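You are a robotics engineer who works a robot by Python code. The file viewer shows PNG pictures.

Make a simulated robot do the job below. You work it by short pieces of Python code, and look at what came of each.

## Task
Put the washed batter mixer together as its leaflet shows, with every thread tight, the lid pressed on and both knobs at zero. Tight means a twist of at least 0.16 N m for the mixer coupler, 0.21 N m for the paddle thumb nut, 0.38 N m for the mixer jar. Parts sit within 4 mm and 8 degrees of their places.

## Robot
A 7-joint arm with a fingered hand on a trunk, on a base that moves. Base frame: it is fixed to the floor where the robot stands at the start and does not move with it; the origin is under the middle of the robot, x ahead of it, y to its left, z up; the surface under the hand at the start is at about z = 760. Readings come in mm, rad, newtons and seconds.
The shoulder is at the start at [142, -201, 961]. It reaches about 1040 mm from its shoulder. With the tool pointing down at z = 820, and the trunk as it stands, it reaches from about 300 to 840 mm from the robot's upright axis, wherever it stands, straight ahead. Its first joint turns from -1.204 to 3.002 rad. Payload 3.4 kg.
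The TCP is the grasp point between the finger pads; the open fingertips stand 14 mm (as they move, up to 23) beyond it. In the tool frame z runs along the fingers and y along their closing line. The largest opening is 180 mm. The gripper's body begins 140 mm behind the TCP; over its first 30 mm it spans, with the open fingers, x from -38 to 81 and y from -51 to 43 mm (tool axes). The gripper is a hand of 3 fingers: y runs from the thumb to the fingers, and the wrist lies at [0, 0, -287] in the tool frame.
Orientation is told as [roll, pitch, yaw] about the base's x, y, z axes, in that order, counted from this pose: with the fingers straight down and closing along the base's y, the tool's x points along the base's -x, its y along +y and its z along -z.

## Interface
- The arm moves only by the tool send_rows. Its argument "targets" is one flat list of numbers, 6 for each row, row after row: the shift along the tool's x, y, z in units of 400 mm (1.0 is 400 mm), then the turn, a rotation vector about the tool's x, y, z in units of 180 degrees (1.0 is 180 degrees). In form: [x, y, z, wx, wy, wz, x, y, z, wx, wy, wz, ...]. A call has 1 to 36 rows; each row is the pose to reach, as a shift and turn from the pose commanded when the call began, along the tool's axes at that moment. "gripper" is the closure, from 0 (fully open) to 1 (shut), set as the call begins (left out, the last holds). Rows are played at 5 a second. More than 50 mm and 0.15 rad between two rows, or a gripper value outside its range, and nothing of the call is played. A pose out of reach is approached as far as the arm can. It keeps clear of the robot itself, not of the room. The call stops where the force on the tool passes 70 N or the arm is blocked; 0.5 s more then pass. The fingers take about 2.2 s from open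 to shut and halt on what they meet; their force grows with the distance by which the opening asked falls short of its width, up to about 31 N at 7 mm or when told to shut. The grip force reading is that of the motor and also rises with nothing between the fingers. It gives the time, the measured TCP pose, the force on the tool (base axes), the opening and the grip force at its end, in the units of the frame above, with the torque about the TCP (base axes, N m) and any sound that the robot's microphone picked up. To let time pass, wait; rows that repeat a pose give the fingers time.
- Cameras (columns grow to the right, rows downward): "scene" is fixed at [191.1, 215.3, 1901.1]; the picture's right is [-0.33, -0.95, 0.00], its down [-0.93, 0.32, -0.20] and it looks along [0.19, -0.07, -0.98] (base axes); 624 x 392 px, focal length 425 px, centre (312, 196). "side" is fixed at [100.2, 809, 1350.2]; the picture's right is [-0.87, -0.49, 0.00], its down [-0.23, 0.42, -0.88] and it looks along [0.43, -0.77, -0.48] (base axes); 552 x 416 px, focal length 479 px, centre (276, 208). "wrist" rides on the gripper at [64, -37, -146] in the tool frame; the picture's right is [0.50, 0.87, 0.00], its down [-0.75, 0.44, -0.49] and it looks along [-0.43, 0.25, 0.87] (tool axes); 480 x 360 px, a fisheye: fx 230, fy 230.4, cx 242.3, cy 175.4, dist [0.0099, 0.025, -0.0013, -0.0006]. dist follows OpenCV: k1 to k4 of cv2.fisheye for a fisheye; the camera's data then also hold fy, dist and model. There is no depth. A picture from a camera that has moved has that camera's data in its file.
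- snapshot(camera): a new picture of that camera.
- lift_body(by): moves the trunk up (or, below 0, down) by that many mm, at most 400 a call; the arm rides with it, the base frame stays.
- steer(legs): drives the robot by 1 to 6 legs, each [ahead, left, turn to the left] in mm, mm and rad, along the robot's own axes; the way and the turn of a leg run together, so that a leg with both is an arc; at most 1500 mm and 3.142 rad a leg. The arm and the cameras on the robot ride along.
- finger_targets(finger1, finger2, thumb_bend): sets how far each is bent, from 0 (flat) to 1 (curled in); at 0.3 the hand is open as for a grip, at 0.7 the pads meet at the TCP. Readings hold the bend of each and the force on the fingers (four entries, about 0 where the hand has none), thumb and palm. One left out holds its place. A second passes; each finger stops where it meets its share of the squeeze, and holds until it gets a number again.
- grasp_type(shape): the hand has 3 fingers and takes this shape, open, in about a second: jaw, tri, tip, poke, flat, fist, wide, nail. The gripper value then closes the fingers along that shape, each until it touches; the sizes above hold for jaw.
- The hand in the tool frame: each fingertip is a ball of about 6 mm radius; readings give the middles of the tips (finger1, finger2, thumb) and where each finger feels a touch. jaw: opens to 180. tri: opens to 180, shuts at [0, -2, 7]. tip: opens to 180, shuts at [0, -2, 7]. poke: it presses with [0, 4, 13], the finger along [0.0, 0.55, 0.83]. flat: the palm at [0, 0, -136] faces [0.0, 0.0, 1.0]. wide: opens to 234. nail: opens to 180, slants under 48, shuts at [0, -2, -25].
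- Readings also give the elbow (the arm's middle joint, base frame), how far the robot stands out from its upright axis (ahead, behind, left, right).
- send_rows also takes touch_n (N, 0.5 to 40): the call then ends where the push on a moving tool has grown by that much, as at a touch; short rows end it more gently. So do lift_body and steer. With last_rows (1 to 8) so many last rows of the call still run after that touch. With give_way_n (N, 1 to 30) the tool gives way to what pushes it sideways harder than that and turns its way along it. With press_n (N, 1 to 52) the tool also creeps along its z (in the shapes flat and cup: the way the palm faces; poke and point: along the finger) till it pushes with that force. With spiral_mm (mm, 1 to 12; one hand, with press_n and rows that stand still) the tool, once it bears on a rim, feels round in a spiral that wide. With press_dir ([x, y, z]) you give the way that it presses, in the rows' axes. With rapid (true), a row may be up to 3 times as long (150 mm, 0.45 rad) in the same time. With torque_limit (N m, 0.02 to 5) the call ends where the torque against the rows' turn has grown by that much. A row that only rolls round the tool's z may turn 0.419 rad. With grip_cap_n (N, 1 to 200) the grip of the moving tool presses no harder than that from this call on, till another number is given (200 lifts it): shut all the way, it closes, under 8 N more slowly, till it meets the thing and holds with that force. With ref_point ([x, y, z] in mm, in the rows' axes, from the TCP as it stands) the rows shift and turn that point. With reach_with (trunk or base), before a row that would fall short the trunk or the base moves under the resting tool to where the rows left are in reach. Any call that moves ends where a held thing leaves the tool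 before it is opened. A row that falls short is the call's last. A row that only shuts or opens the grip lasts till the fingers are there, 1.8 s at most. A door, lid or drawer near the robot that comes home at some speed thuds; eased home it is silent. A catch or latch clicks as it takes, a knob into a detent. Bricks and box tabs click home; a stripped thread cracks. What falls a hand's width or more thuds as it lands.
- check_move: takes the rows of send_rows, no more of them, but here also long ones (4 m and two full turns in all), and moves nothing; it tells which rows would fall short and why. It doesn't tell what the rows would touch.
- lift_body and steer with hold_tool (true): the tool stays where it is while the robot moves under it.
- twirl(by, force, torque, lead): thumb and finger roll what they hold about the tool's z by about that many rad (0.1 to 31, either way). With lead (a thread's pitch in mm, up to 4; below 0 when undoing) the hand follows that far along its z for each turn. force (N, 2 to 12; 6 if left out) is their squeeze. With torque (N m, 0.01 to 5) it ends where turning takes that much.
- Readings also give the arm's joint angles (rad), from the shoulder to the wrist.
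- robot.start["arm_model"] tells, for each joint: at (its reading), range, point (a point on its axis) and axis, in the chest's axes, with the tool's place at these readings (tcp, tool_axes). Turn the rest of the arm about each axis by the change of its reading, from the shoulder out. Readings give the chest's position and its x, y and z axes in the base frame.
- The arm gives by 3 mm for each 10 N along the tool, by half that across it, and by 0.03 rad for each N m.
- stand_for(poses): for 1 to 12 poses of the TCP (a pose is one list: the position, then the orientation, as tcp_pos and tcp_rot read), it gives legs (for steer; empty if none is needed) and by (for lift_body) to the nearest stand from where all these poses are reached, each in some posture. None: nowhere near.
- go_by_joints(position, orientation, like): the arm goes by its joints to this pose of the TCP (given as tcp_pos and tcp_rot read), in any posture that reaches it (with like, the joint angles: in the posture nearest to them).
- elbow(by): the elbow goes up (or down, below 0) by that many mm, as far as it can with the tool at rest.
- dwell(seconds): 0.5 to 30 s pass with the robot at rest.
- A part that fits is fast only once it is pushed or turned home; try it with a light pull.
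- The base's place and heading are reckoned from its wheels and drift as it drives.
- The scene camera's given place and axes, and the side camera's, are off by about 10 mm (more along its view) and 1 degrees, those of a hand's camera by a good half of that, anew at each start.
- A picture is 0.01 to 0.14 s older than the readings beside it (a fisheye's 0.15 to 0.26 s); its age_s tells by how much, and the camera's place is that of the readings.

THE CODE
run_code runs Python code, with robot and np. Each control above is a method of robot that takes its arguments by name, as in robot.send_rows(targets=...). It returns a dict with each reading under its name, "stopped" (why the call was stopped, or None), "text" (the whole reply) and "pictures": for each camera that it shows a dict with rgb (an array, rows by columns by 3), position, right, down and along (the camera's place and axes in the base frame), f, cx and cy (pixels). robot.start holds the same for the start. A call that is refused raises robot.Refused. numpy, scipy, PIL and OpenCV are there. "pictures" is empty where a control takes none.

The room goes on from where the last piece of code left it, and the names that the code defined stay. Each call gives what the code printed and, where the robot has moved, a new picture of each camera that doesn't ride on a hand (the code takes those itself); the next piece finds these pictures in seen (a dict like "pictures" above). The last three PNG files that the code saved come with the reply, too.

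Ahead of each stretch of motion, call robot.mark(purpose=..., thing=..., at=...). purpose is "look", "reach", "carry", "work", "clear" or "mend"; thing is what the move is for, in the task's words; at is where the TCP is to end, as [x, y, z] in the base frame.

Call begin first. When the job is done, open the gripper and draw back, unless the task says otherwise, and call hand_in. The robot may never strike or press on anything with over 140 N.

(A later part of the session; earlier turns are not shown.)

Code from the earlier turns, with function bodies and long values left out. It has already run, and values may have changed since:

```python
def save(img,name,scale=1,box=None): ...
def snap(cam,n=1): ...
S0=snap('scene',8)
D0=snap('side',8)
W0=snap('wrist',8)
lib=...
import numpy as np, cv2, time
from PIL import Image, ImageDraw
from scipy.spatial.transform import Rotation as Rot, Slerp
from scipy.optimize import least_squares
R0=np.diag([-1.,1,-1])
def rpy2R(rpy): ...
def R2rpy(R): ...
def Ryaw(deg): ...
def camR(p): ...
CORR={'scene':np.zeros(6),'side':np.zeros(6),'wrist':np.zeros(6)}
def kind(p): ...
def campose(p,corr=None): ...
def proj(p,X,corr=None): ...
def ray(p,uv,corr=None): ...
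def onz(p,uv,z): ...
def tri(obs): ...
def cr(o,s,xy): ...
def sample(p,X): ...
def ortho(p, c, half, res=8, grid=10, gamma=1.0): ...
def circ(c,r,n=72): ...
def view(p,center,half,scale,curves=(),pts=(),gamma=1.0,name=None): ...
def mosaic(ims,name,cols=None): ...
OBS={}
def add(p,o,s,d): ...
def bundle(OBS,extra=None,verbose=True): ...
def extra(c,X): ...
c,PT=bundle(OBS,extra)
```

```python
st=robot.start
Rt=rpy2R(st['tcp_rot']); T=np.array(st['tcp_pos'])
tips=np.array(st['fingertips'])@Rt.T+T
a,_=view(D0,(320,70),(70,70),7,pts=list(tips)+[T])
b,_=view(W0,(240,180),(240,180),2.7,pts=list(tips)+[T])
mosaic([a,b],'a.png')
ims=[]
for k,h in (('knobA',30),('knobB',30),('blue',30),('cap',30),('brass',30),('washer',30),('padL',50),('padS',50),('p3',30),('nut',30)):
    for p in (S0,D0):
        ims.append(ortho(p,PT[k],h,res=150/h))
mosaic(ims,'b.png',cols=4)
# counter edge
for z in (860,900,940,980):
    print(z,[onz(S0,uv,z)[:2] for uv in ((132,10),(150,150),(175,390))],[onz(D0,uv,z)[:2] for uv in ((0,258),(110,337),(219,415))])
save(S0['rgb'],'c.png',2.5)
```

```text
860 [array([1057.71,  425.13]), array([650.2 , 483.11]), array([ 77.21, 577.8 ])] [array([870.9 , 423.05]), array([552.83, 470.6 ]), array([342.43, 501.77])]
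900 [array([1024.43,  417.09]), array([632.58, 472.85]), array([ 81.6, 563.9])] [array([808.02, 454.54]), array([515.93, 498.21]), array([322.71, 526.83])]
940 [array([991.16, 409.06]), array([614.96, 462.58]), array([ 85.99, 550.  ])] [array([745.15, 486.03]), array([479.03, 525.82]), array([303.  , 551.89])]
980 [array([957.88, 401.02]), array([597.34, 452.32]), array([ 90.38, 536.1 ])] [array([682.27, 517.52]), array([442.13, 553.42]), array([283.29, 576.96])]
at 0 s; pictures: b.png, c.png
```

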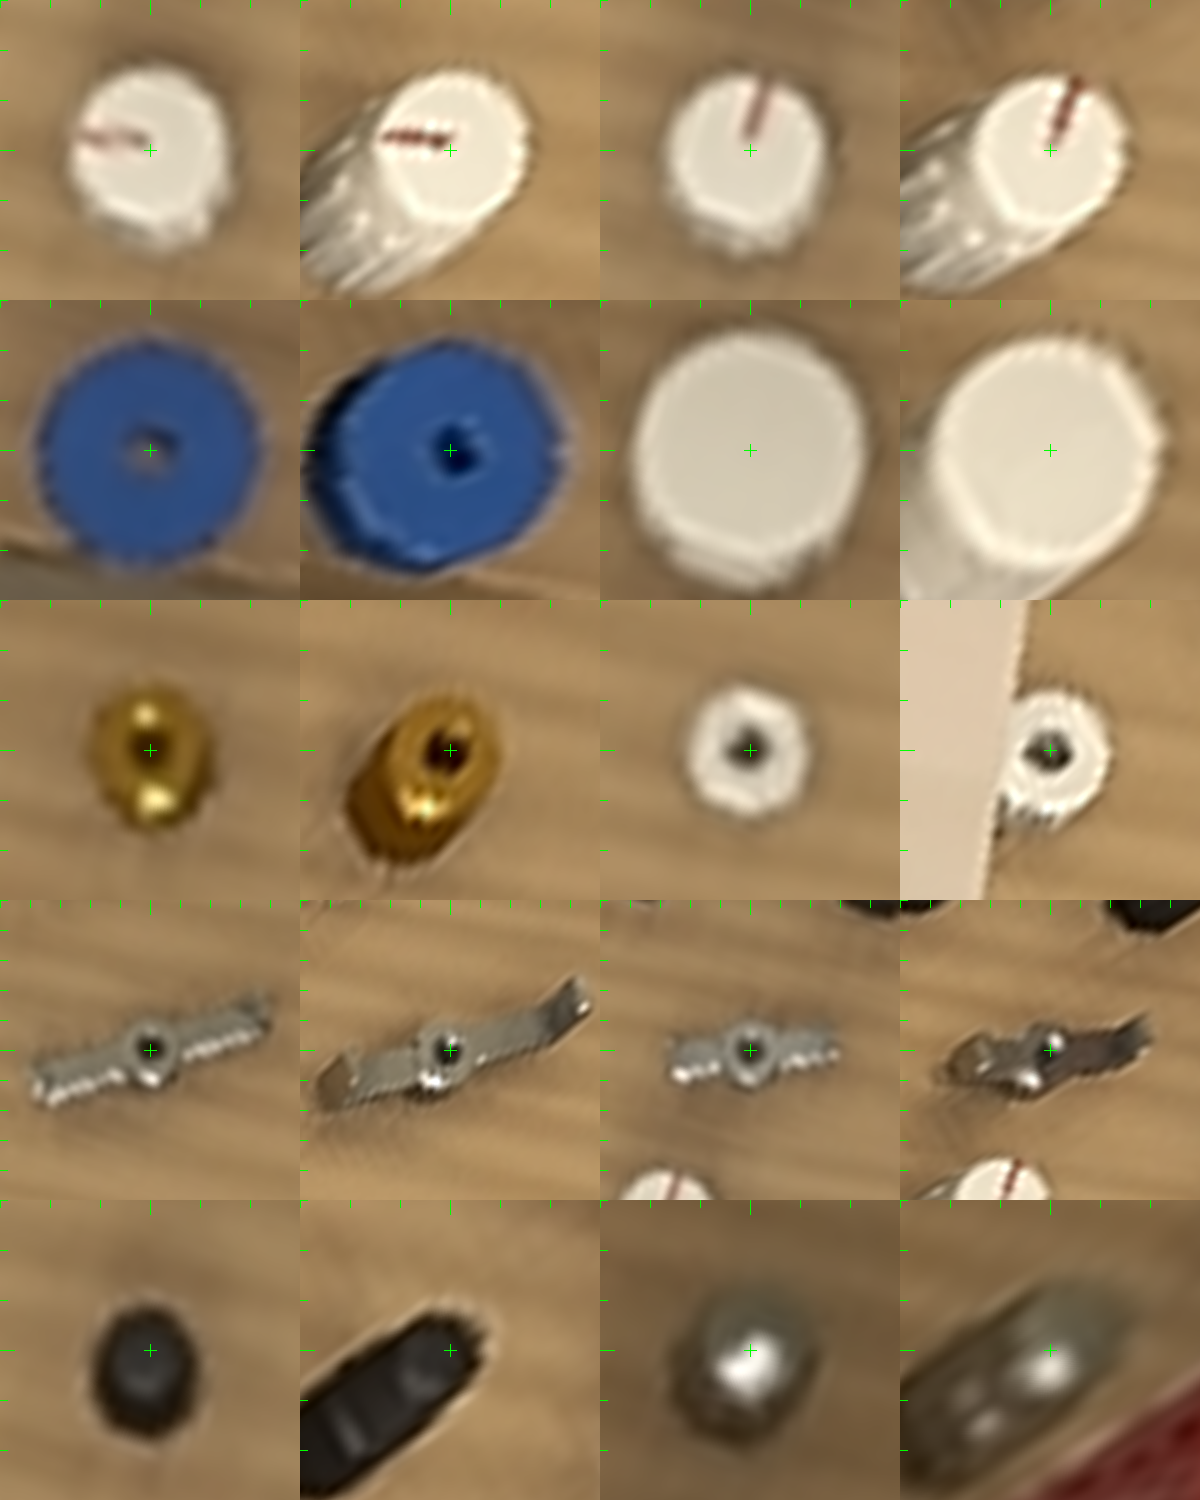

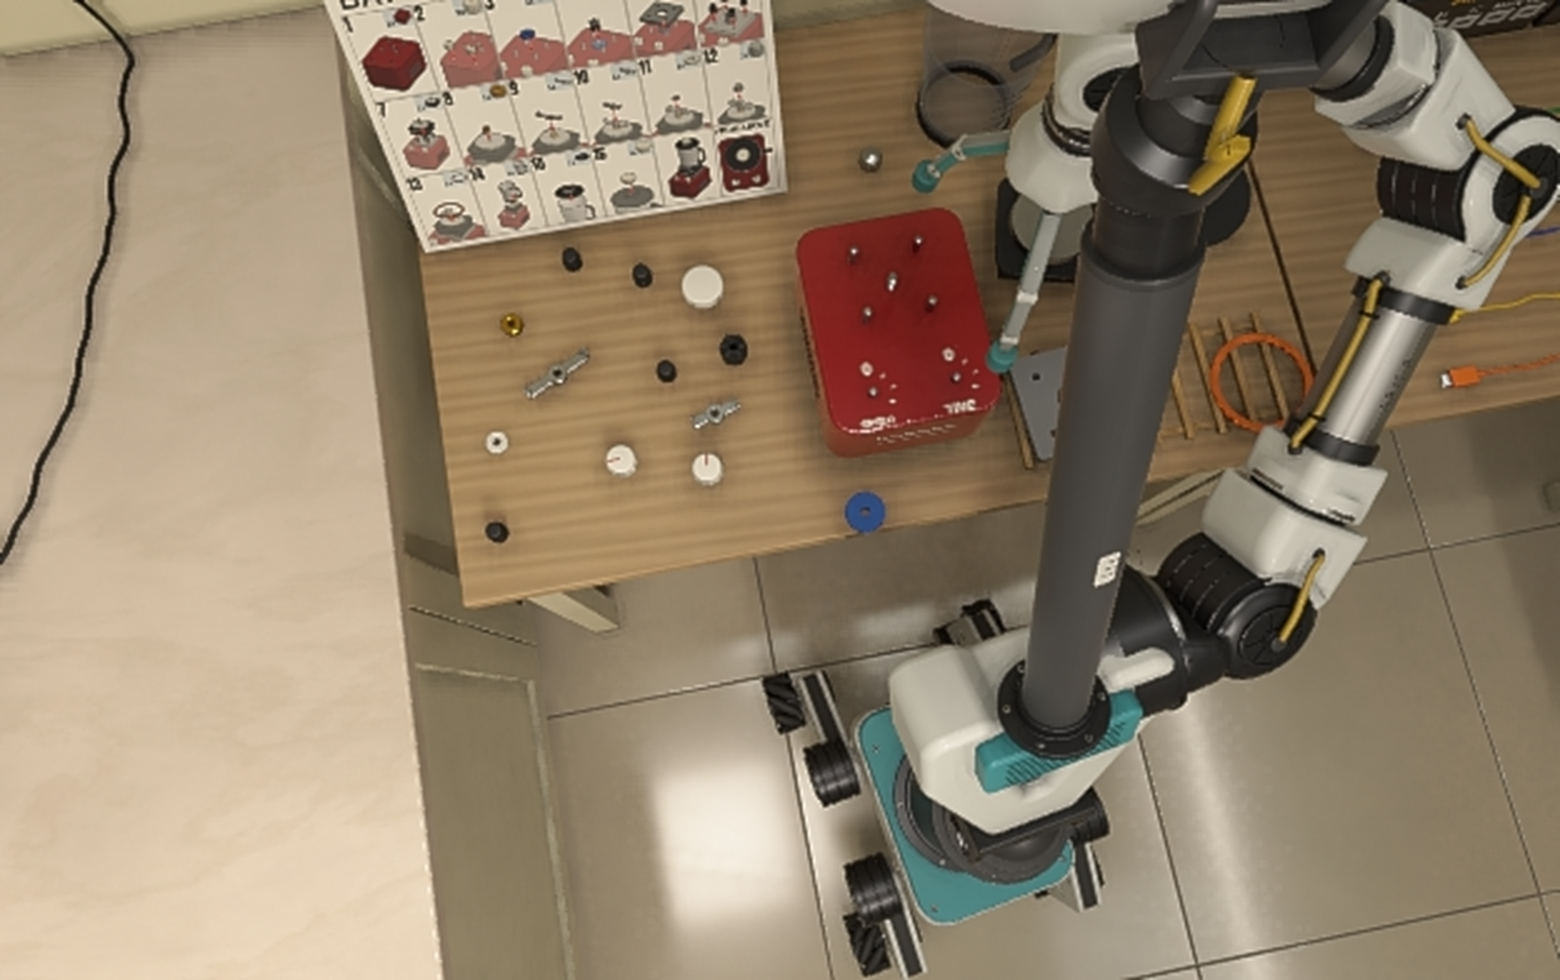

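View /workdir/runs/start0/a.png

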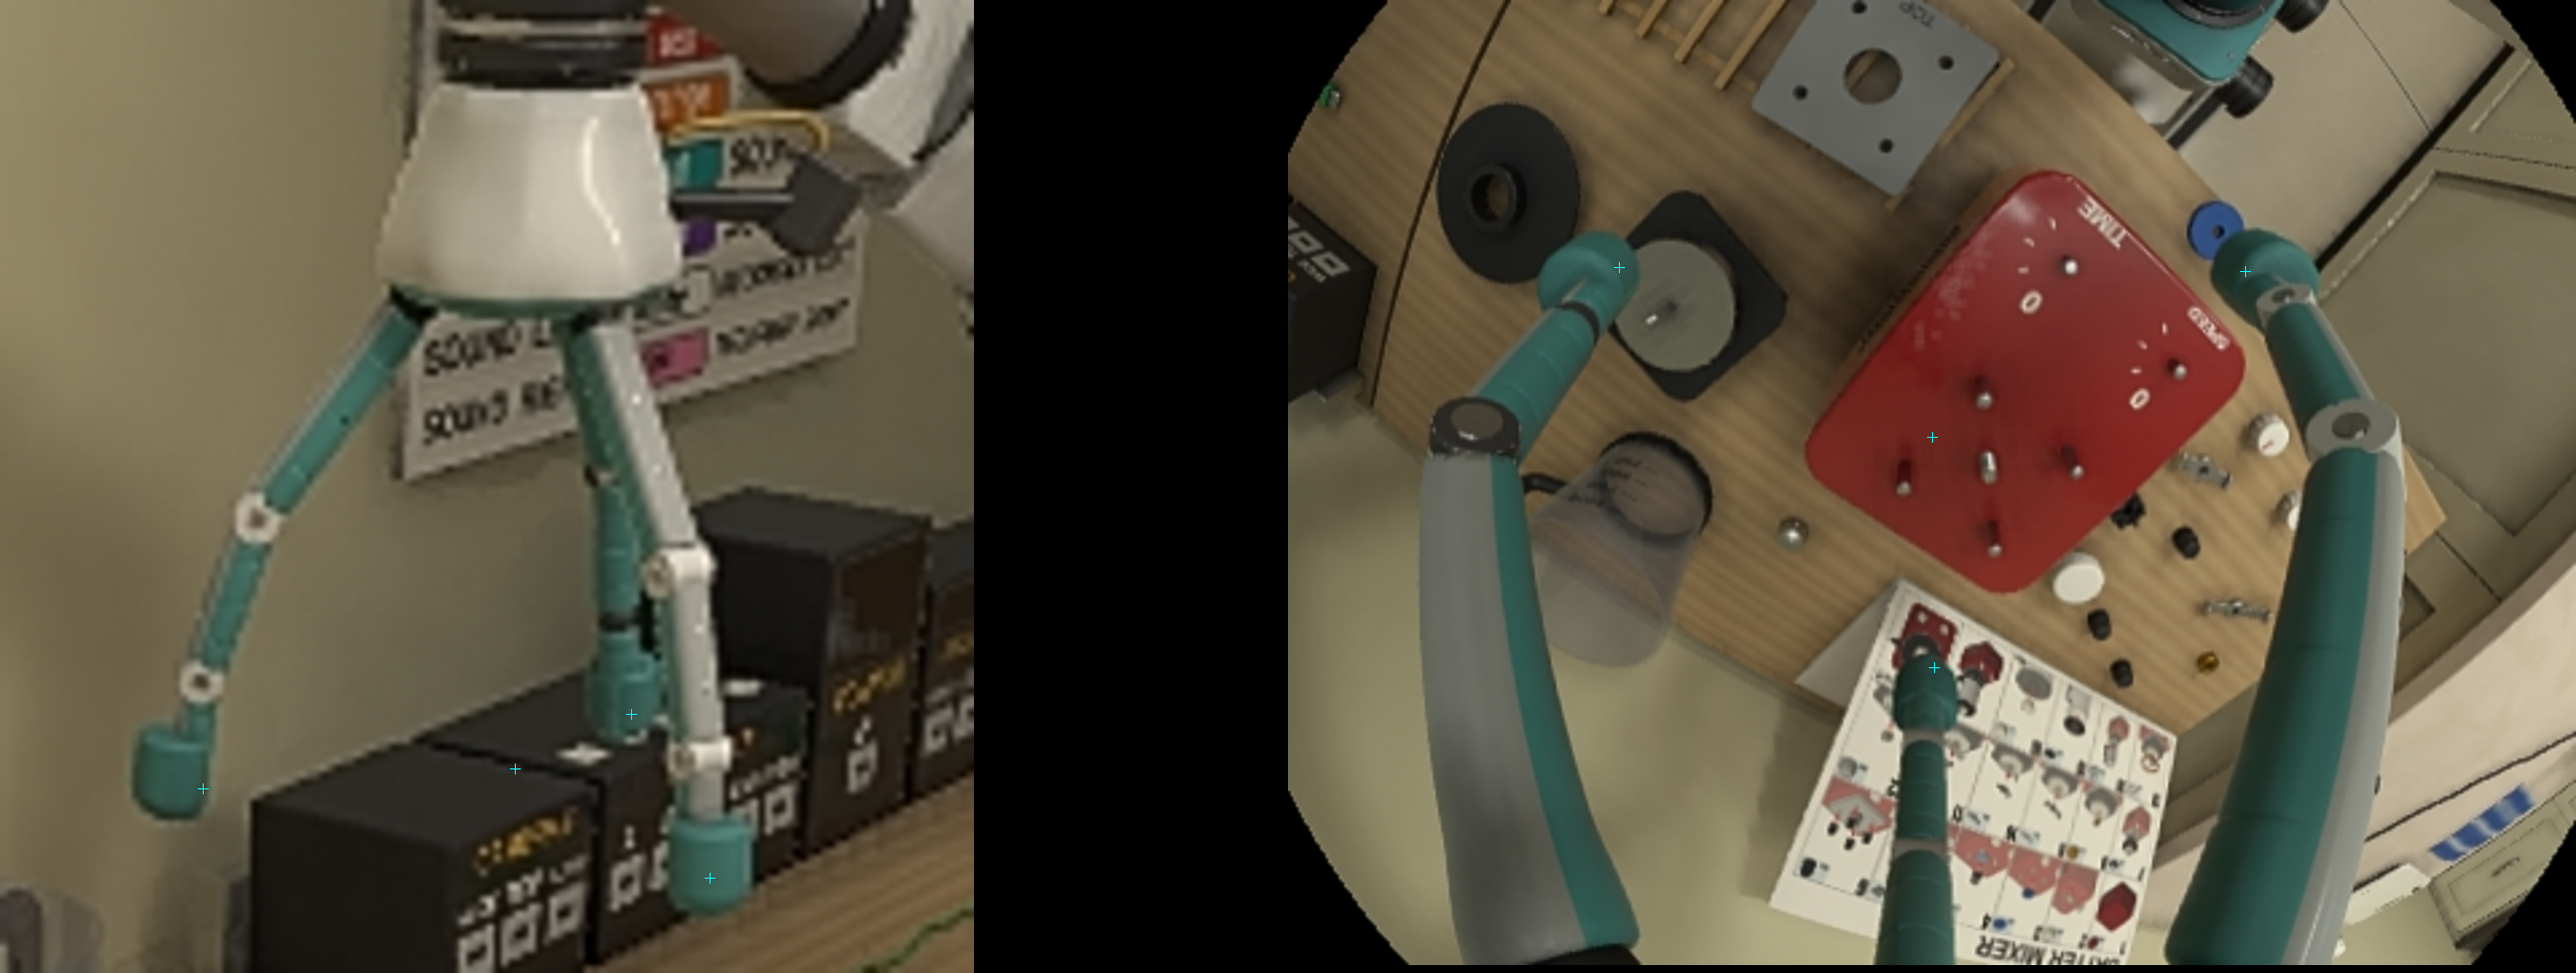

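```python
lib2=r'''
def rows_from(P0,Rm0,poses):
    out=[]
    for P,R in poses:
        out+=list(Rm0.T@(np.asarray(P)-P0)/400)+list(Rot.from_matrix(Rm0.T@R).as_rotvec()/np.pi)
    return [float(v) for v in out]
'''
exec(lib2)
T=np.array(st['tcp_pos']); Rt=rpy2R(st['tcp_rot'])
tg=dict(knobA=(505,278,778),knobB=(467,192,778),blue=(365,45,778),brass=(698,347,778),p1=(749,259,780),p4=(475,427,780),plate=(405,-213,790),lid=(593,-438,790),nut=(756,-107,778),jar=(760,-250,890),top=(559,-44,1160),ring=(380,-400,790))
for k,v in tg.items():
    for yaw in (0,60):
        r=robot.check_move(targets=rows_from(T,Rt,[(v,Ryaw(yaw))]))
        print(k,yaw,r['text'][:400].replace('\n',' | '))
for yaw in (0,1,-1):
    r=robot.stand_for(poses=[list(v)+[0,0,yaw] for v in tg.values()]); print(yaw,r['text'])
    r=robot.stand_for(poses=[list(v)+[0,0,yaw] for k,v in tg.items() if k!='top']); print(yaw,r['text'])
```

```text
knobA 0 every row is in reach | fingertips at the last pose, as now bent (base frame): [[420.0, 327.0, 770.0], [586.0, 327.0, 770.0], [504.0, 183.0, 770.0]]
knobA 60 every row is in reach | fingertips at the last pose, as now bent (base frame): [[420.0, 231.0, 770.0], [503.0, 375.0, 770.0], [587.0, 231.0, 770.0]]
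knobB 0 every row is in reach | fingertips at the last pose, as now bent (base frame): [[382.0, 241.0, 770.0], [548.0, 241.0, 770.0], [466.0, 97.0, 771.0]]
knobB 60 every row is in reach | fingertips at the last pose, as now bent (base frame): [[382.0, 145.0, 771.0], [465.0, 289.0, 770.0], [549.0, 145.0, 770.0]]
blue 0 every row is in reach | fingertips at the last pose, as now bent (base frame): [[281.0, 94.0, 771.0], [447.0, 94.0, 771.0], [364.0, -50.0, 771.0]]
blue 60 every row is in reach | fingertips at the last pose, as now bent (base frame): [[281.0, -2.0, 771.0], [364.0, 141.0, 771.0], [447.0, -2.0, 771.0]]
brass 0 would fall short: row 1 (row 1: joint 2 at its end (1 is at the shoulder); short by 88.0 mm and 0.0 rad; no clear posture reaches the last pose from here; it does with the base 71.0 mm ahead and 71.0 to the left; it does with the tool turned by [0.524, 0.0, 0.0] rad about the base axes; with reach_with the robot looks for a place from which the rows are in reach) | fingertips at the last pose, as no
brass 60 would fall short: row 1 (row 1: joint 2 at its end (1 is at the shoulder); short by 88.0 mm and 0.157 rad; no clear posture reaches the last pose from here; it does with the base 71.0 mm ahead and 71.0 to the left; it does with the tool turned by [0.454, -0.262, 0.0] rad about the base axes; with reach_with the robot looks for a place from which the rows are in reach) | fingertips at the last pose, 
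p1 0 would fall short: row 1 (row 1: joint 2 at its end (1 is at the shoulder); short by 43.0 mm and 0.0 rad; no clear posture reaches the last pose from here; it does with the base 100.0 mm ahead and 0.0 to the left; it does with the tool turned by [0.192, -0.192, 0.0] rad about the base axes; with reach_with the robot looks for a place from which the rows are in reach) | fingertips at the last pose, as
p1 60 would fall short: row 1 (row 1: joint 2 at its end (1 is at the shoulder); short by 43.0 mm and 0.087 rad; no clear posture reaches the last pose from here; it does with the base 100.0 mm ahead and 0.0 to the left; it does with the tool turned by [0.227, -0.122, 0.0] rad about the base axes; with reach_with the robot looks for a place from which the rows are in reach) | fingertips at the last pose, 
p4 0 would fall short: row 1 (row 1: joint 2, 7 at its end (1 is at the shoulder); short by 100.0 mm and 0.0 rad; no clear posture reaches the last pose from here; it does with the base 0.0 mm ahead and 100.0 to the left; it does with the tool turned by [0.367, 0.367, 0.0] rad about the base axes; with reach_with the robot looks for a place from which the rows are in reach) | fingertips at the last pose,
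p4 60 would fall short: row 1 (row 1: joint 2 at its end (1 is at the shoulder); short by 100.0 mm and 0.175 rad; no clear posture reaches the last pose from here; it does with the base 0.0 mm ahead and 100.0 to the left; it does with the tool turned by [0.506, 0.14, 0.0] rad about the base axes; with reach_with the robot looks for a place from which the rows are in reach) | fingertips at the last pose, a
plate 0 every row is in reach | fingertips at the last pose, as now bent (base frame): [[321.0, -164.0, 784.0], [487.0, -164.0, 783.0], [404.0, -308.0, 784.0]]
plate 60 every row is in reach | fingertips at the last pose, as now bent (base frame): [[321.0, -260.0, 784.0], [404.0, -117.0, 783.0], [487.0, -260.0, 784.0]]
lid 0 every row is in reach | fingertips at the last pose, as now bent (base frame): [[509.0, -389.0, 784.0], [675.0, -389.0, 784.0], [592.0, -533.0, 785.0]]
lid 60 every row is in reach | fingertips at the last pose, as now bent (base frame): [[509.0, -485.0, 784.0], [592.0, -341.0, 784.0], [675.0, -485.0, 784.0]]
nut 0 every row is in reach | fingertips at the last pose, as now bent (base frame): [[672.0, -58.0, 771.0], [838.0, -58.0, 771.0], [755.0, -202.0, 771.0]]
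nut 60 every row is in reach | fingertips at the last pose, as now bent (base frame): [[672.0, -154.0, 771.0], [755.0, -10.0, 771.0], [838.0, -154.0, 771.0]]
jar 0 every row is in reach | fingertips at the last pose, as now bent (base frame): [[676.0, -201.0, 883.0], [842.0, -201.0, 883.0], [759.0, -345.0, 884.0]]
jar 60 every row is in reach | fingertips at the last pose, as now bent (base frame): [[676.0, -297.0, 884.0], [759.0, -153.0, 883.0], [842.0, -297.0, 884.0]]
top 0 would fall short: row 1 (row 1: joint 1, 6 at its end (1 is at the shoulder); short by 17.0 mm and 0.0 rad; the last pose is in reach with the trunk moved by 50.0 mm; with reach_with the robot looks for a place from which the rows are in reach) | fingertips at the last pose, as now bent (base frame): [[475.0, 6.0, 1153.0], [641.0, 6.0, 1153.0], [558.0, -138.0, 1153.0]]
top 60 would fall short: row 1 (row 1: joint 1, 6 at its end (1 is at the shoulder); short by 16.0 mm and 0.105 rad; the last pose is in reach with the trunk moved by 50.0 mm; with reach_with the robot looks for a place from which the rows are in reach) | fingertips at the last pose, as now bent (base frame): [[475.0, -90.0, 1153.0], [558.0, 54.0, 1153.0], [641.0, -90.0, 1153.0]]
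ring 0 every row is in reach | fingertips at the last pose, as now bent (base frame): [[296.0, -351.0, 784.0], [462.0, -351.0, 784.0], [379.0, -495.0, 785.0]]
ring 60 every row is in reach | fingertips at the last pose, as now bent (base frame): [[296.0, -447.0, 784.0], [379.0, -304.0, 784.0], [462.0, -447.0, 784.0]]
0 legs: [[150.0, 150.0, 0.0], [0.0, 0.0, 0.262]]
by: 300.0
0 legs: [[150.0, 150.0, 0.0], [0.0, 0.0, 0.262]]
by: 300.0
1 legs: [[0.0, 0.0, 0.524]]
by: 0.0
1 legs: [[0.0, 0.0, 0.524]]
by: 0.0
-1 legs: [[225.0, 150.0, 0.0]]
by: 300.0
-1 legs: [[225.0, 150.0, 0.0]]
by: 300.0
at 0 s; pictures: scene, side
```

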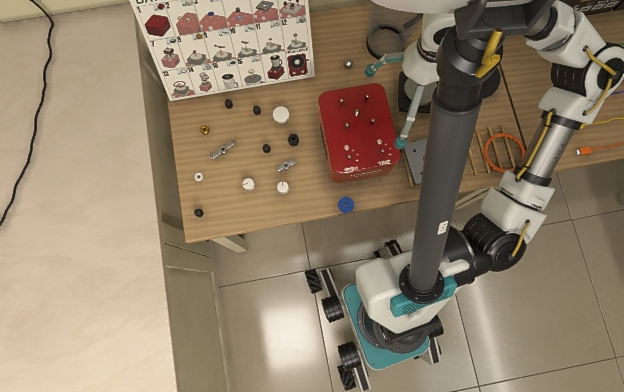

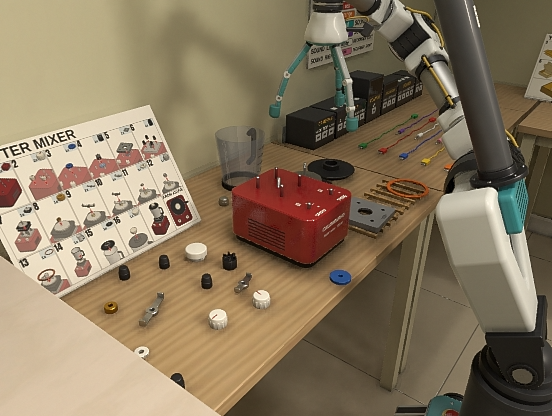

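```python
lib3=r'''
AM=robot.start['arm_model']
Q0=np.array(AM['at']); QR=np.array(AM['range']); AP=np.array(AM['point']); AA=np.array(AM['axis']); AA/=np.linalg.norm(AA,axis=1,keepdims=True)
def fk(q):
    R=np.eye(3); t=np.zeros(3); pts=[]; axs=[]
    for i in range(7):
        pts.append(R@AP[i]+t); axs.append(R@AA[i])
        Ri=Rot.from_rotvec(AA[i]*(q[i]-Q0[i])).as_matrix()
        t=t+R@(AP[i]-Ri@AP[i]); R=R@Ri
    return R@np.array(AM['tcp'])+t, R@np.array(AM['tool_axes']).T, np.array(pts), np.array(axs)
def margin(P,cp,cR,q0=None):
    # best joint margin (joints 1-6) with the tool straight down at P
    from scipy.optimize import minimize
    Pc=cR.T@(np.array(P,float)-cp); zc=cR.T@np.array([0,0,-1.])
    best=None
    for s in ([1.5,0.7,-1.0,1.5,-0.8,1.5],[2.2,0.6,-1.4,1.6,-0.9,1.8]):
        def eq(x):
            p,R,_,_=fk(list(x[:6])+[0]); return np.r_[(p-Pc)/100,(cR@R[:,2])[:2]*3]
        cons=[{'type':'eq','fun':eq},{'type':'ineq','fun':lambda x:np.r_[x[:6]-QR[:6,0]-x[6],QR[:6,1]-x[:6]-x[6]]}]
        o=minimize(lambda x:-x[6],s+[0],constraints=cons,method='SLSQP',options=dict(maxiter=60))
        if np.abs(eq(o.x)).max()<0.01 and (best is None or o.x[6]>best[6]): best=o.x
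        if best is not None: break
    return best
'''
exec(lib3)
cp=np.array(st['chest position']); cR=np.array(st['chest axes']).T
p,R,pts,axs=fk(Q0); print(cR@p+cp, np.linalg.norm(pts[3]-pts[1]),np.linalg.norm(pts[5]-pts[3]))
tg2=dict(tg); tg2['top']=(559,-44,1040); tg2['plate2']=(405,-213,960); tg2['blue2']=(400,30,960)
print(list(tg2))
for bx,by,h in ((0,0,0.52),(0,180,0),(40,180,0),(30,200,-0.1),(0,120,0.2),(0,80,0.35),(30,150,0.1)):
    Rz=Rot.from_euler('z',h).as_matrix(); c2=Rz@cp+[bx,by,0]; R2=Rz@cR
    m=[margin(v,c2,R2) for v in tg2.values()]
    print((bx,by,h),np.array([np.nan if x is None else x[6] for x in m]))
print(onz(S0,(245,251),0),onz(S0,(305,270),100),onz(S0,(220,286),0),onz(D0,(394,392),0))
print(onz(S0,(186,242),757),onz(S0,(168,100),757),onz(S0,(315,76),757),onz(S0,(500,185),757))
```

```text
[ 485.98 -113.62 1049.31] 386.16856423069964 358.02062789733225
['knobA', 'knobB', 'blue', 'brass', 'p1', 'p4', 'plate', 'lid', 'nut', 'jar', 'top', 'ring', 'plate2', 'blue2']
(0, 0, 0.52) [   0.56    0.5     0.      0.52    0.51    0.49 -447.3     0.39    0.34    0.01   -1.37   -3.31   -8.71    0.16]
(0, 180, 0) [  -4.16  -14.33    0.07    0.32    0.45 -110.85    0.34    0.29    0.49    0.3     0.06    0.48   -0.18   -2.71]
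(40, 180, 0) [-10.25 -73.36  -0.03   0.38   0.52   0.23   0.25   0.21   0.49   0.3   -1.33   0.42  -0.25  -1.71]
(30, 200, -0.1) [ -15.1  -314.      0.04    0.26    0.4     0.17    0.33    0.33    0.51    0.32    0.08    0.51   -0.13   -3.19]
(0, 120, 0.2) [-28.52   0.48   0.01   0.48   0.53   0.35   0.21   0.56   0.46   0.24 -34.07   0.29 -20.32  -1.73]
(0, 80, 0.35) [    0.56     0.45    -0.03     0.54     0.53     0.46     0.14     0.51     0.4      0.13    -1.36    -0.36    -1.76 -6121.46]
(30, 150, 0.1) [-33.52   0.43  -0.04   0.44   0.55   0.28   0.12   0.57   0.48   0.26  -1.34   0.34 -20.32  -1.71]
[434.02 428.56   0.  ] [262.44 205.35 100.  ] [325.34 577.49   0.  ] [ 290.23 -411.67    0.  ]
[413.14 485.69 757.  ] [824.73 421.6  757.  ] [755.79  -4.   757.  ] [ 275.38 -378.73  757.  ]
at 0 s; pictures: none, as the robot has not moved
```

```python
lib4=r'''
def _rot(a,t):
    K=np.array([[0,-a[2],a[1]],[a[2],0,-a[0]],[-a[1],a[0],0]]); return np.eye(3)+np.sin(t)*K+(1-np.cos(t))*K@K
def fk(q):
    R=np.eye(3); t=np.zeros(3); pts=[]; axs=[]
    for i in range(7):
        pts.append(R@AP[i]+t); axs.append(R@AA[i])
        Ri=_rot(AA[i],q[i]-Q0[i]); t=t+R@(AP[i]-Ri@AP[i]); R=R@Ri
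    return R@np.array(AM['tcp'])+t, R@np.array(AM['tool_axes']).T, np.array(pts), np.array(axs)
def ik3(Pc,Rc,q,fix=2):
    q=q.copy(); free=[i for i in range(7) if i!=fix]
    for it in range(40):
        p,R,pts,axs=fk(q)
        M=Rc@R.T; w=0.5*np.array([M[2,1]-M[1,2],M[0,2]-M[2,0],M[1,0]-M[0,1]])
        e=np.r_[(Pc-p)/300,w]
        if np.abs(e).max()<1e-3 and np.trace(M)>2.5: return q
        J=np.r_[np.cross(axs,p-pts).T/300,axs.T][:,free]
        d=np.linalg.solve(J.T@J+1e-3*np.eye(6),J.T@e); d*=min(1,0.4/np.abs(d).max()); q[free]+=d
    return None
def margin(P,cp,cR,yaw=90):
    Pc=cR.T@(np.array(P,float)-cp); Rc=cR.T@Ryaw(yaw); best=(-9,None)
    for seq in (np.arange(-1.4,0.6,0.15),np.arange(-1.55,-2.5,-0.15)):
        q=Q0.copy(); q[6]-=np.radians(yaw)
        for q3 in seq:
            q[2]=q3; s=ik3(Pc,Rc,q)
            if s is None: continue
            q=s; m=np.minimum(q-QR[:,0],QR[:,1]-q)[:6].min()
            if m>best[0]: best=(m,q.copy())
    return best
'''
exec(lib4)
print(list(tg2))
for lift in (0,1):
  for bx,by,h in ((0,0,0.52),(0,180,0),(0,220,0),(0,120,0.2),(-20,160,0.1)):
    cp1,cR1=cp,cR
    if lift: cp1=np.array([110,-3.8,1067.]); cR1=Rot.from_euler('y',np.radians(19)).as_matrix()
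    Rz=Rot.from_euler('z',h).as_matrix(); c2=Rz@cp1+[bx,by,0]; R2=Rz@cR1
    m=[margin(v,c2,R2) for v in tg2.values()]
    print(lift,(bx,by,h),np.array([x[0] for x in m]))
```

```text
['knobA', 'knobB', 'blue', 'brass', 'p1', 'p4', 'plate', 'lid', 'nut', 'jar', 'top', 'ring', 'plate2', 'blue2']
0 (0, 0, 0.52) [ 0.55  0.49  0.    0.5   0.49  0.48  0.03  0.16  0.32 -0.01 -0.12 -0.63 -0.3   0.15]
0 (0, 180, 0) [ 0.53  0.52  0.07  0.32  0.44  0.24  0.34  0.28  0.46  0.27  0.03  0.42 -0.18  0.16]
0 (0, 220, 0) [ 0.52  0.45  0.05  0.42  0.52  0.35  0.41  0.29  0.44  0.27  0.02  0.44 -0.25  0.13]
0 (0, 120, 0.2) [ 0.51  0.48  0.01  0.46  0.51  0.35  0.21  0.39  0.42  0.22 -0.03  0.15 -0.28  0.15]
0 (-20, 160, 0.1) [ 0.51  0.5   0.08  0.39  0.49  0.33  0.33  0.2   0.44  0.27  0.01  0.33 -0.16  0.14]
1 (0, 0, 0.52) [ 0.64  0.52 -0.01  0.57  0.57  0.49 -0.01  0.46  0.53  0.23  0.08 -0.1   0.14  0.19]
1 (0, 180, 0) [0.61 0.53 0.07 0.3  0.44 0.24 0.34 0.49 0.57 0.42 0.26 0.58 0.03 0.3 ]
1 (0, 220, 0) [0.68 0.47 0.05 0.42 0.53 0.35 0.41 0.49 0.57 0.41 0.21 0.58 0.14 0.29]
1 (0, 120, 0.2) [ 0.67  0.49 -0.    0.47  0.57  0.35  0.19  0.56  0.57  0.4   0.18  0.35  0.18  0.22]
1 (-20, 160, 0.1) [0.67 0.54 0.07 0.38 0.51 0.33 0.33 0.45 0.57 0.42 0.21 0.52 0.08 0.3 ]
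at 0 s; pictures: none, as the robot has not moved
```

```python
lib5=r'''
ST={'r':robot.start}
LOG=[]
def upd(r,tag='',show=True):
    if 'tcp_pos' in r: ST['r']=r; LOG.append((tag,{k:v for k,v in r.items() if k!='pictures'}))
    if show: brief(r,tag)
    return r
KNOWN=('t:','tcp_pos','tcp_rot','force:','wrist_torque','finger_gap','finger_force','shape:','bend:','finger forces','fingertips','joint angles','elbow','trunk travel','robot x','stands out','chest ')
def brief(r,tag=''):
    rp=np.degrees(r['tcp_rot'])
    print(f"[{tag}] t={r['t']} P={np.array(r['tcp_pos'])} rpy={rp} F={np.array(r['force'])} T={np.array(r['wrist_torque']).tolist()} gap={r['finger_gap']} ff={r['finger_force']} stop={r['stopped']}")
    print('     tips',r['fingertips'],'ffs',r['finger forces'],'q',np.array(r['joint angles']))
    ex=[l for l in r['text'].split('\n') if not l.startswith(KNOWN)]
    if ex: print('     >>',' | '.join(ex))
def cur():
    r=ST['r']; return np.array(r['tcp_pos'],float), rpy2R(r['tcp_rot'])
def yawnow():
    # unwrapped yaw in degrees, by the last commanded yaw
    y=np.degrees(ST['r']['tcp_rot'][2]); return y+360*np.round((ST.get('yaw',0)-y)/360)
CORR['ep']=np.zeros(3)
def campose(p,corr=None):
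    C=CORR if corr is None else corr; c=C[kind(p)]
    if '_R' not in p: p['_R']=camR(p)
    R=p['_R']; t=np.array(p['position'],float)
    t=t+R@c[:3]; R=R@Rot.from_rotvec(c[3:6]).as_matrix()
    if p.get('ep',0)==0:
        e=C['ep']; Z=_rot(np.array([0,0,1.]),e[2]); o=np.array([500.,0,0]); t=Z@(t-o)+o+[e[0],e[1],0]; R=Z@R
    return R,t
PICS={}
def wsnap(name,n=4):
    p=snap('wrist',n); p['ep']=1; p['tcp'],p['Rt']=cur(); p['tips']=np.array(ST['r']['fingertips']); p['name']=name; PICS[name]=p; return p
def send(poses,tag='',show=True,**kw):
    P,R=cur()
    return upd(robot.send_rows(targets=rows_from(P,R,poses),**kw),tag,show)
def path(way,v=42,w=0.135,rad=35,ramp=2.0,yawspan=(0,1),yaw=None,vend=None):
    # way: list of points after the present one; the yaw turns to `yaw` over the part yawspan of the way
    P,R=cur(); y0=yawnow(); y1=y0 if yaw is None else yaw
    W=[P]+[np.array(p,float) for p in way]; pts=[W[0]]
    for i in range(1,len(W)-1):
        a=W[i-1]-W[i]; b=W[i+1]-W[i]; la=np.linalg.norm(a); lb=np.linalg.norm(b)
        ri=rad[i-1] if hasattr(rad,'__len__') else rad
        ra=min(ri,la*(0.5 if i>1 else 0.8)); rb=min(ri,lb*(0.5 if i<len(W)-2 else 0.8))
        A=W[i]+a/la*ra; B=W[i]+b/lb*rb
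        pts+=list(np.linspace(pts[-1],A,30)[1:])
        for t in np.linspace(0,1,20)[1:]: pts.append((1-t)**2*A+2*t*(1-t)*W[i]+t*t*B)
    pts+=list(np.linspace(pts[-1],W[-1],30)[1:]); pts=np.array(pts)
    ds=np.linalg.norm(np.diff(pts,axis=0),axis=1)+1e-6; s=np.r_[0,np.cumsum(ds)]; u=s/s[-1]
    f=np.clip((u-yawspan[0])/(yawspan[1]-yawspan[0]),0,1); ys=y0+(y1-y0)*f
    c=np.r_[0,np.cumsum(np.maximum(ds/v,np.abs(np.radians(np.diff(ys)))/w))]; S=c[-1]
    n=int(np.ceil(S+ramp)) if S>ramp else max(2,int(np.ceil(2*np.sqrt(S*ramp))))
    ra=min(ramp,n/2); t=np.arange(1,n+1,dtype=float); vm=1/(n-ra)
    g=np.where(t<ra,vm*t*t/(2*ra),np.where(t>n-ra,1-vm*(n-t)**2/(2*ra),vm*(t-ra/2)))
    tilt=Rot.from_matrix(R@Ryaw(y0).T).as_rotvec(); out=[]
    for gi in g:
        ci=gi*S; Pi=np.array([np.interp(ci,c,pts[:,k]) for k in range(3)]); yi=np.interp(ci,c,ys)
        out.append((Pi,Rot.from_rotvec(tilt*(1-gi)).as_matrix()@Ryaw(yi)))
    return out,y1
def go(way,yaw=None,tag='go',v=42,w=0.135,rad=35,yawspan=(0,1),ramp=2.0,check=True,hold=0,**kw):
    ps,y1=path(way,v=v,w=w,rad=rad,yaw=yaw,yawspan=yawspan,ramp=ramp); ps=ps+[ps[-1]]*hold
    assert len(ps)<=36,len(ps)
    if check:
        P,R=cur(); c=robot.check_move(targets=rows_from(P,R,ps))
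        if not c['text'].startswith('every row'): raise RuntimeError(c['text'])
    ST['yaw']=y1
    return send(ps,tag,**kw)
def G(gap): return float(np.clip(1-gap/180,0,1))
'''
exec(lib5)
robot.mark(purpose='reach',thing='knob',at=[476,82,1047])
r=upd(robot.lift_body(by=100,hold_tool=True),'lift'); print(r['text'])
r=upd(robot.steer(legs=[[-15,200,0]]),'steer'); print(r['text'])
W1=wsnap('W1',6)
view(W1,(240,180),(240,180),3,pts=list(PT.values()),name='a.png');
```

```text
[lift] t=2.1 P=[ 490.9 -117.6 1046.7] rpy=[0.11 0.11 0.06] F=[ 0.1 -0.4 -0.6] T=[0.0, -0.01, -0.01] gap=179.8 ff=0.0 stop=None
     tips [[82.5, 47.9, 6.8], [-82.8, 48.6, 6.8], [-0.4, -96.6, 6.6]] ffs [0.0, 0.0, 0.0, 0.1, 0.1, 0.0] q [ 2.4   0.71 -1.64  1.71 -1.07  1.81  2.62]
t: 2.1
tcp_pos: [490.9, -117.6, 1046.7]
tcp_rot: [0.002, 0.002, 0.001]
force: [0.1, -0.4, -0.6]
wrist_torque: [0.0, -0.01, -0.01]
finger_gap: 179.8
finger_force: 0.0
shape: jaw
bend: [0.3, 0.3, 0.3]
finger forces: [0.0, 0.0, 0.0, 0.1, 0.1, 0.0]
fingertips: [[82.5, 47.9, 6.8], [-82.8, 48.6, 6.8], [-0.4, -96.6, 6.6]]
joint angles: [2.402, 0.71, -1.642, 1.714, -1.075, 1.815, 2.62]
elbow: [348.1, -426.7, 1237.1]
trunk travel left (down, up): [-175.0, 367.0]
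robot x, y, heading: [1.4, -1.8, 0.0]
stands out: [601.0, 256.0, 239.0, 505.0]
chest position: [74.3, -4.2, 1064.8]
chest axes: [[0.9713, 0.0009, -0.2379], [0.0, 1.0, 0.0039], [0.2379, -0.0037, 0.9713]]
[steer] t=3.9 P=[ 477.8   74.7 1046.9] rpy=[ 0.34  0.11 -0.06] F=[-0.4  0.1  0.3] T=[0.0, 0.0, 0.03] gap=179.8 ff=0.0 stop=None
     tips [[82.5, 47.9, 6.8], [-82.8, 48.6, 6.8], [-0.4, -96.6, 6.6]] ffs [0.1, 0.0, 0.0, 0.0, 0.1, 0.0] q [ 2.4   0.72 -1.64  1.72 -1.07  1.82  2.62]
t: 3.9
tcp_pos: [477.8, 74.7, 1046.9]
tcp_rot: [0.006, 0.002, -0.001]
force: [-0.4, 0.1, 0.3]
wrist_torque: [0.0, 0.0, 0.03]
finger_gap: 179.8
finger_force: 0.0
shape: jaw
bend: [0.3, 0.3, 0.3]
finger forces: [0.1, 0.0, 0.0, 0.0, 0.1, 0.0]
fingertips: [[82.5, 47.9, 6.8], [-82.8, 48.6, 6.8], [-0.4, -96.6, 6.6]]
joint angles: [2.402, 0.721, -1.642, 1.717, -1.075, 1.817, 2.615]
elbow: [331.6, -231.9, 1235.5]
trunk travel left (down, up): [-173.0, 370.0]
robot x, y, heading: [-13.7, 192.2, 0.004]
stands out: [601.0, 270.0, 266.0, 509.0]
chest position: [60.3, 192.3, 1066.7]
chest axes: [[0.9712, 0.0004, -0.2383], [0.0006, 1.0, 0.0043], [0.2383, -0.0043, 0.9712]]
a.png origin (0, 0) scale 3
at 4 s; pictures: scene, side, a.png
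```

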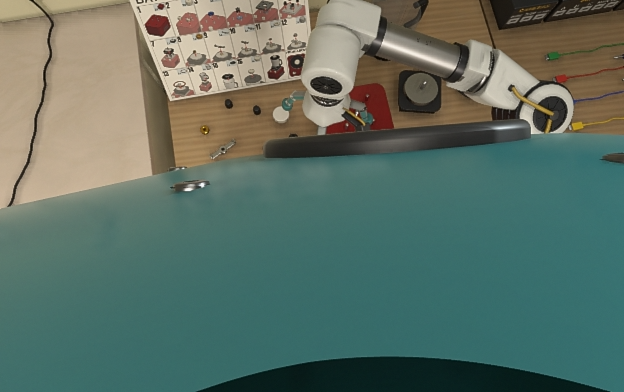

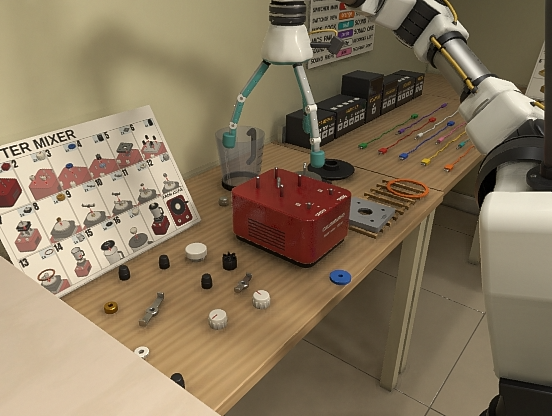

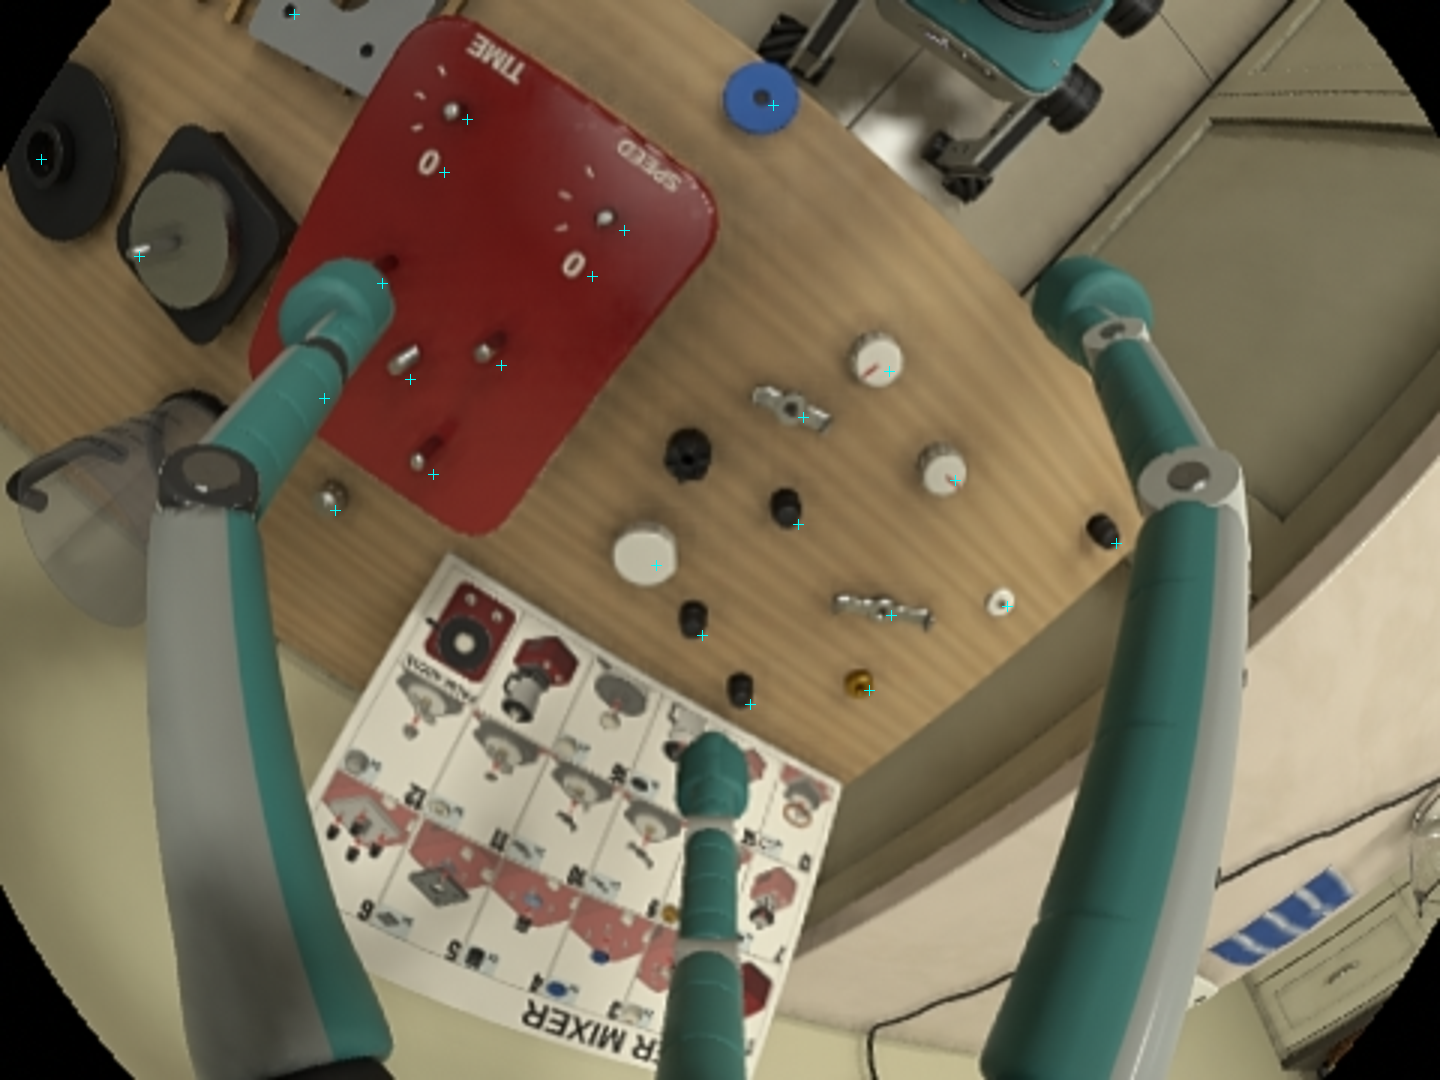

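```python
lib6=r'''
def bundle(OBS,extra=None,verbose=True,posesig=(0.25,0.0012)):
    names=[k for k in OBS if len(OBS[k])>=2]
    X0=np.array([tri(OBS[k]) for k in names])
    pics=[]; idx={}
    for i,k in enumerate(names):
        for p,uv in OBS[k]:
            if id(p) not in idx: idx[id(p)]=len(pics); pics.append([p,[],[]])
            pics[idx[id(p)]][1].append(i); pics[idx[id(p)]][2].append(uv)
    wp=[j for j,(p,_,_) in enumerate(pics) if 'dist' in p]
    nX=len(names)*3
    def unpack(x): return {'scene':x[0:6],'side':x[6:12],'wrist':x[12:18],'ep':x[18:21]}, x[21:21+nX].reshape(-1,3), x[21+nX:].reshape(-1,6)
    def res(x,ret=False):
        c,X,D=unpack(x); r=[]; rr={}
        for j,(p,ii,uv) in enumerate(pics):
            Xi=X[ii]
            if j in wp:
                d=D[wp.index(j)]; o=p.get('tcp',p['position']); Xi=Xi+d[:3]+np.cross(d[3:],Xi-o)
            e=proj(p,Xi,c)-np.array(uv); r.append(e.ravel()/0.35); rr[j]=e
        if ret: return rr
        for cam,s in (('scene',1),('side',1),('wrist',0.55)):
            r.append(c[cam][:3]/(np.array([6,6,10])*s)); r.append(c[cam][3:]/(0.012*s))
        r.append(c['ep']/[15,15,0.02]); r.append((D[:,:3]/posesig[0]).ravel()); r.append((D[:,3:]/posesig[1]).ravel())
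        if extra: r.append(extra(c,dict(zip(names,X))))
        return np.concatenate(r)
    x0=np.concatenate([CORR['scene'],CORR['side'],CORR['wrist'],CORR['ep'],X0.ravel(),np.zeros(6*len(wp))])
    s=least_squares(res,x0,x_scale='jac',max_nfev=12); s=least_squares(res,s.x,loss='soft_l1',x_scale='jac',max_nfev=25)
    c,X,D=unpack(s.x); sd=np.sqrt(np.diag(np.linalg.pinv(s.jac.T@s.jac)))
    if verbose:
        for k in ('scene','side','wrist'): print(k,c[k][:3],np.degrees(c[k][3:]))
        print('wrist sd',sd[12:15],np.degrees(sd[15:18]),'ep',c['ep'][:2],np.degrees(c['ep'][2]))
        rr=res(s.x,True)
        for j,(p,ii,uv) in enumerate(pics):
            e=np.linalg.norm(rr[j],axis=1); print(p.get('name',kind(p)),'n',len(ii),'rms %.2f'%np.sqrt((e**2).mean()),'worst',names[ii[int(e.argmax())]],'%.2f'%e.max(), (np.r_[D[wp.index(j)][:3],np.degrees(D[wp.index(j)][3:])] if j in wp else ''))
        print('; '.join(f'{k} {Xk}' for k,Xk in zip(names,X)))
    return c,dict(zip(names,X))
def tiles(p,keys,half=14,scale=7,name='a.png',cols=6,PTS=None,gamma=1.0,mark=True):
    PTS=PT if PTS is None else PTS
    ims=[]; org={}
    for k in keys:
        uv=proj(p,PTS[k])
        if not (2<uv[0]<p['rgb'].shape[1]-2 and 2<uv[1]<p['rgb'].shape[0]-2): continue
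        a,o=view(p,PTS[k],half,scale,pts=[PTS[k]] if mark else [],gamma=gamma); cv2.putText(a,k,(2,12),cv2.FONT_HERSHEY_SIMPLEX,0.45,(255,255,0),1)
        n=len(ims); org[k]=(o,((n%cols)*a.shape[1],(n//cols)*a.shape[0]),scale); ims.append(a)
    mosaic(ims,name,cols=min(cols,len(ims))); p['org']=dict(p.get('org',{}),**org); return org
def addt(p,d):
    for k,xy in d.items():
        o,t,s=p['org'][k]; OBS[k]=[x for x in OBS.get(k,[]) if x[0] is not p]+[(p,cr(o,s,(xy[0]-t[0],xy[1]-t[1])))]
'''
exec(lib6)
add(W1,(0,0),3,dict(kT=(451,111),kS=(605,218),zT=(429,162),zS=(573,265),sNL=(483,353),sFL=(418,462),motor=(397,366),blue=(762,98),knobB=(878,362),knobA=(945,473),cap=(645,557),padS=(792,409),padL=(884,608),brass=(860,685),washer=(1001,602),hFR=(290,11),jshaft=(135,251)))
c,PT=bundle(OBS,extra); CORR.update(c)
tiles(W1,['kT','kS','zT','zS','sNL','sFL','motor','blue','knobA','knobB','cap','padS','padL','brass','washer','p1','p2','p3','p4','nut','jshaft','hFR'],half=14,scale=8);
```

```text
scene [-1.22  0.26  1.35] [0.4  0.75 0.32]
side [0.42 0.88 1.15] [ 0.35  0.4  -0.59]
wrist [-0.24  0.11 -1.28] [-0.05 -0.29 -0.46]
wrist sd [3.18 3.03 4.46] [0.25 0.25 0.29] ep [ -0.59 -10.63] 0.006694605865724618
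scene n 21 rms 0.31 worst p4 0.62 
side n 28 rms 0.25 worst jshaft 0.66 
W1 n 17 rms 0.30 worst hFR 0.75 [-0.   -0.   -0.1   0.07  0.01 -0.  ]
wrist n 25 rms 0.28 worst jshaft 0.68 [-0.    0.    0.09 -0.05 -0.02 -0.  ]
knobA [506.06 264.39 772.45]; knobB [467.1  177.79 772.73]; blue [365.37  31.07 760.08]; sFL [597.78 -29.36 905.74]; sFR [587.89 -95.02 905.5 ]; sNL [531.7  -19.18 905.62]; sNR [521.83 -84.79 905.71]; motor [559.56 -57.21 901.39]; kS [456.36   1.59 891.59]; kT [443.42 -82.01 892.03]; zS [483.6   -2.64 880.42]; zT [470.59 -86.12 880.45]; cap [666.98 116.12 778.09]; brass [699.67 333.1  764.19]; washer [574.32 388.45 757.68]; padL [626.55 301.9  762.03]; padS [525.31 150.44 762.31]; p1 [750.67 245.26 778.4 ]; p2 [705.66 175.6  778.25]; p3 [588.06 185.17 778.47]; p4 [475.11 413.95 778.55]; hFR [ 436.78 -264.03  778.48]; hNR [ 370.2  -258.49  778.58]; hNL [ 376.01 -192.2   778.27]; hC [ 405.95 -228.03  778.7 ]; nut [ 758.89 -121.55  768.2 ]; jshaft [ 596.34 -273.92  849.51]; lid [ 596.71 -457.19  785.32]
at 4 s; pictures: a.png
```

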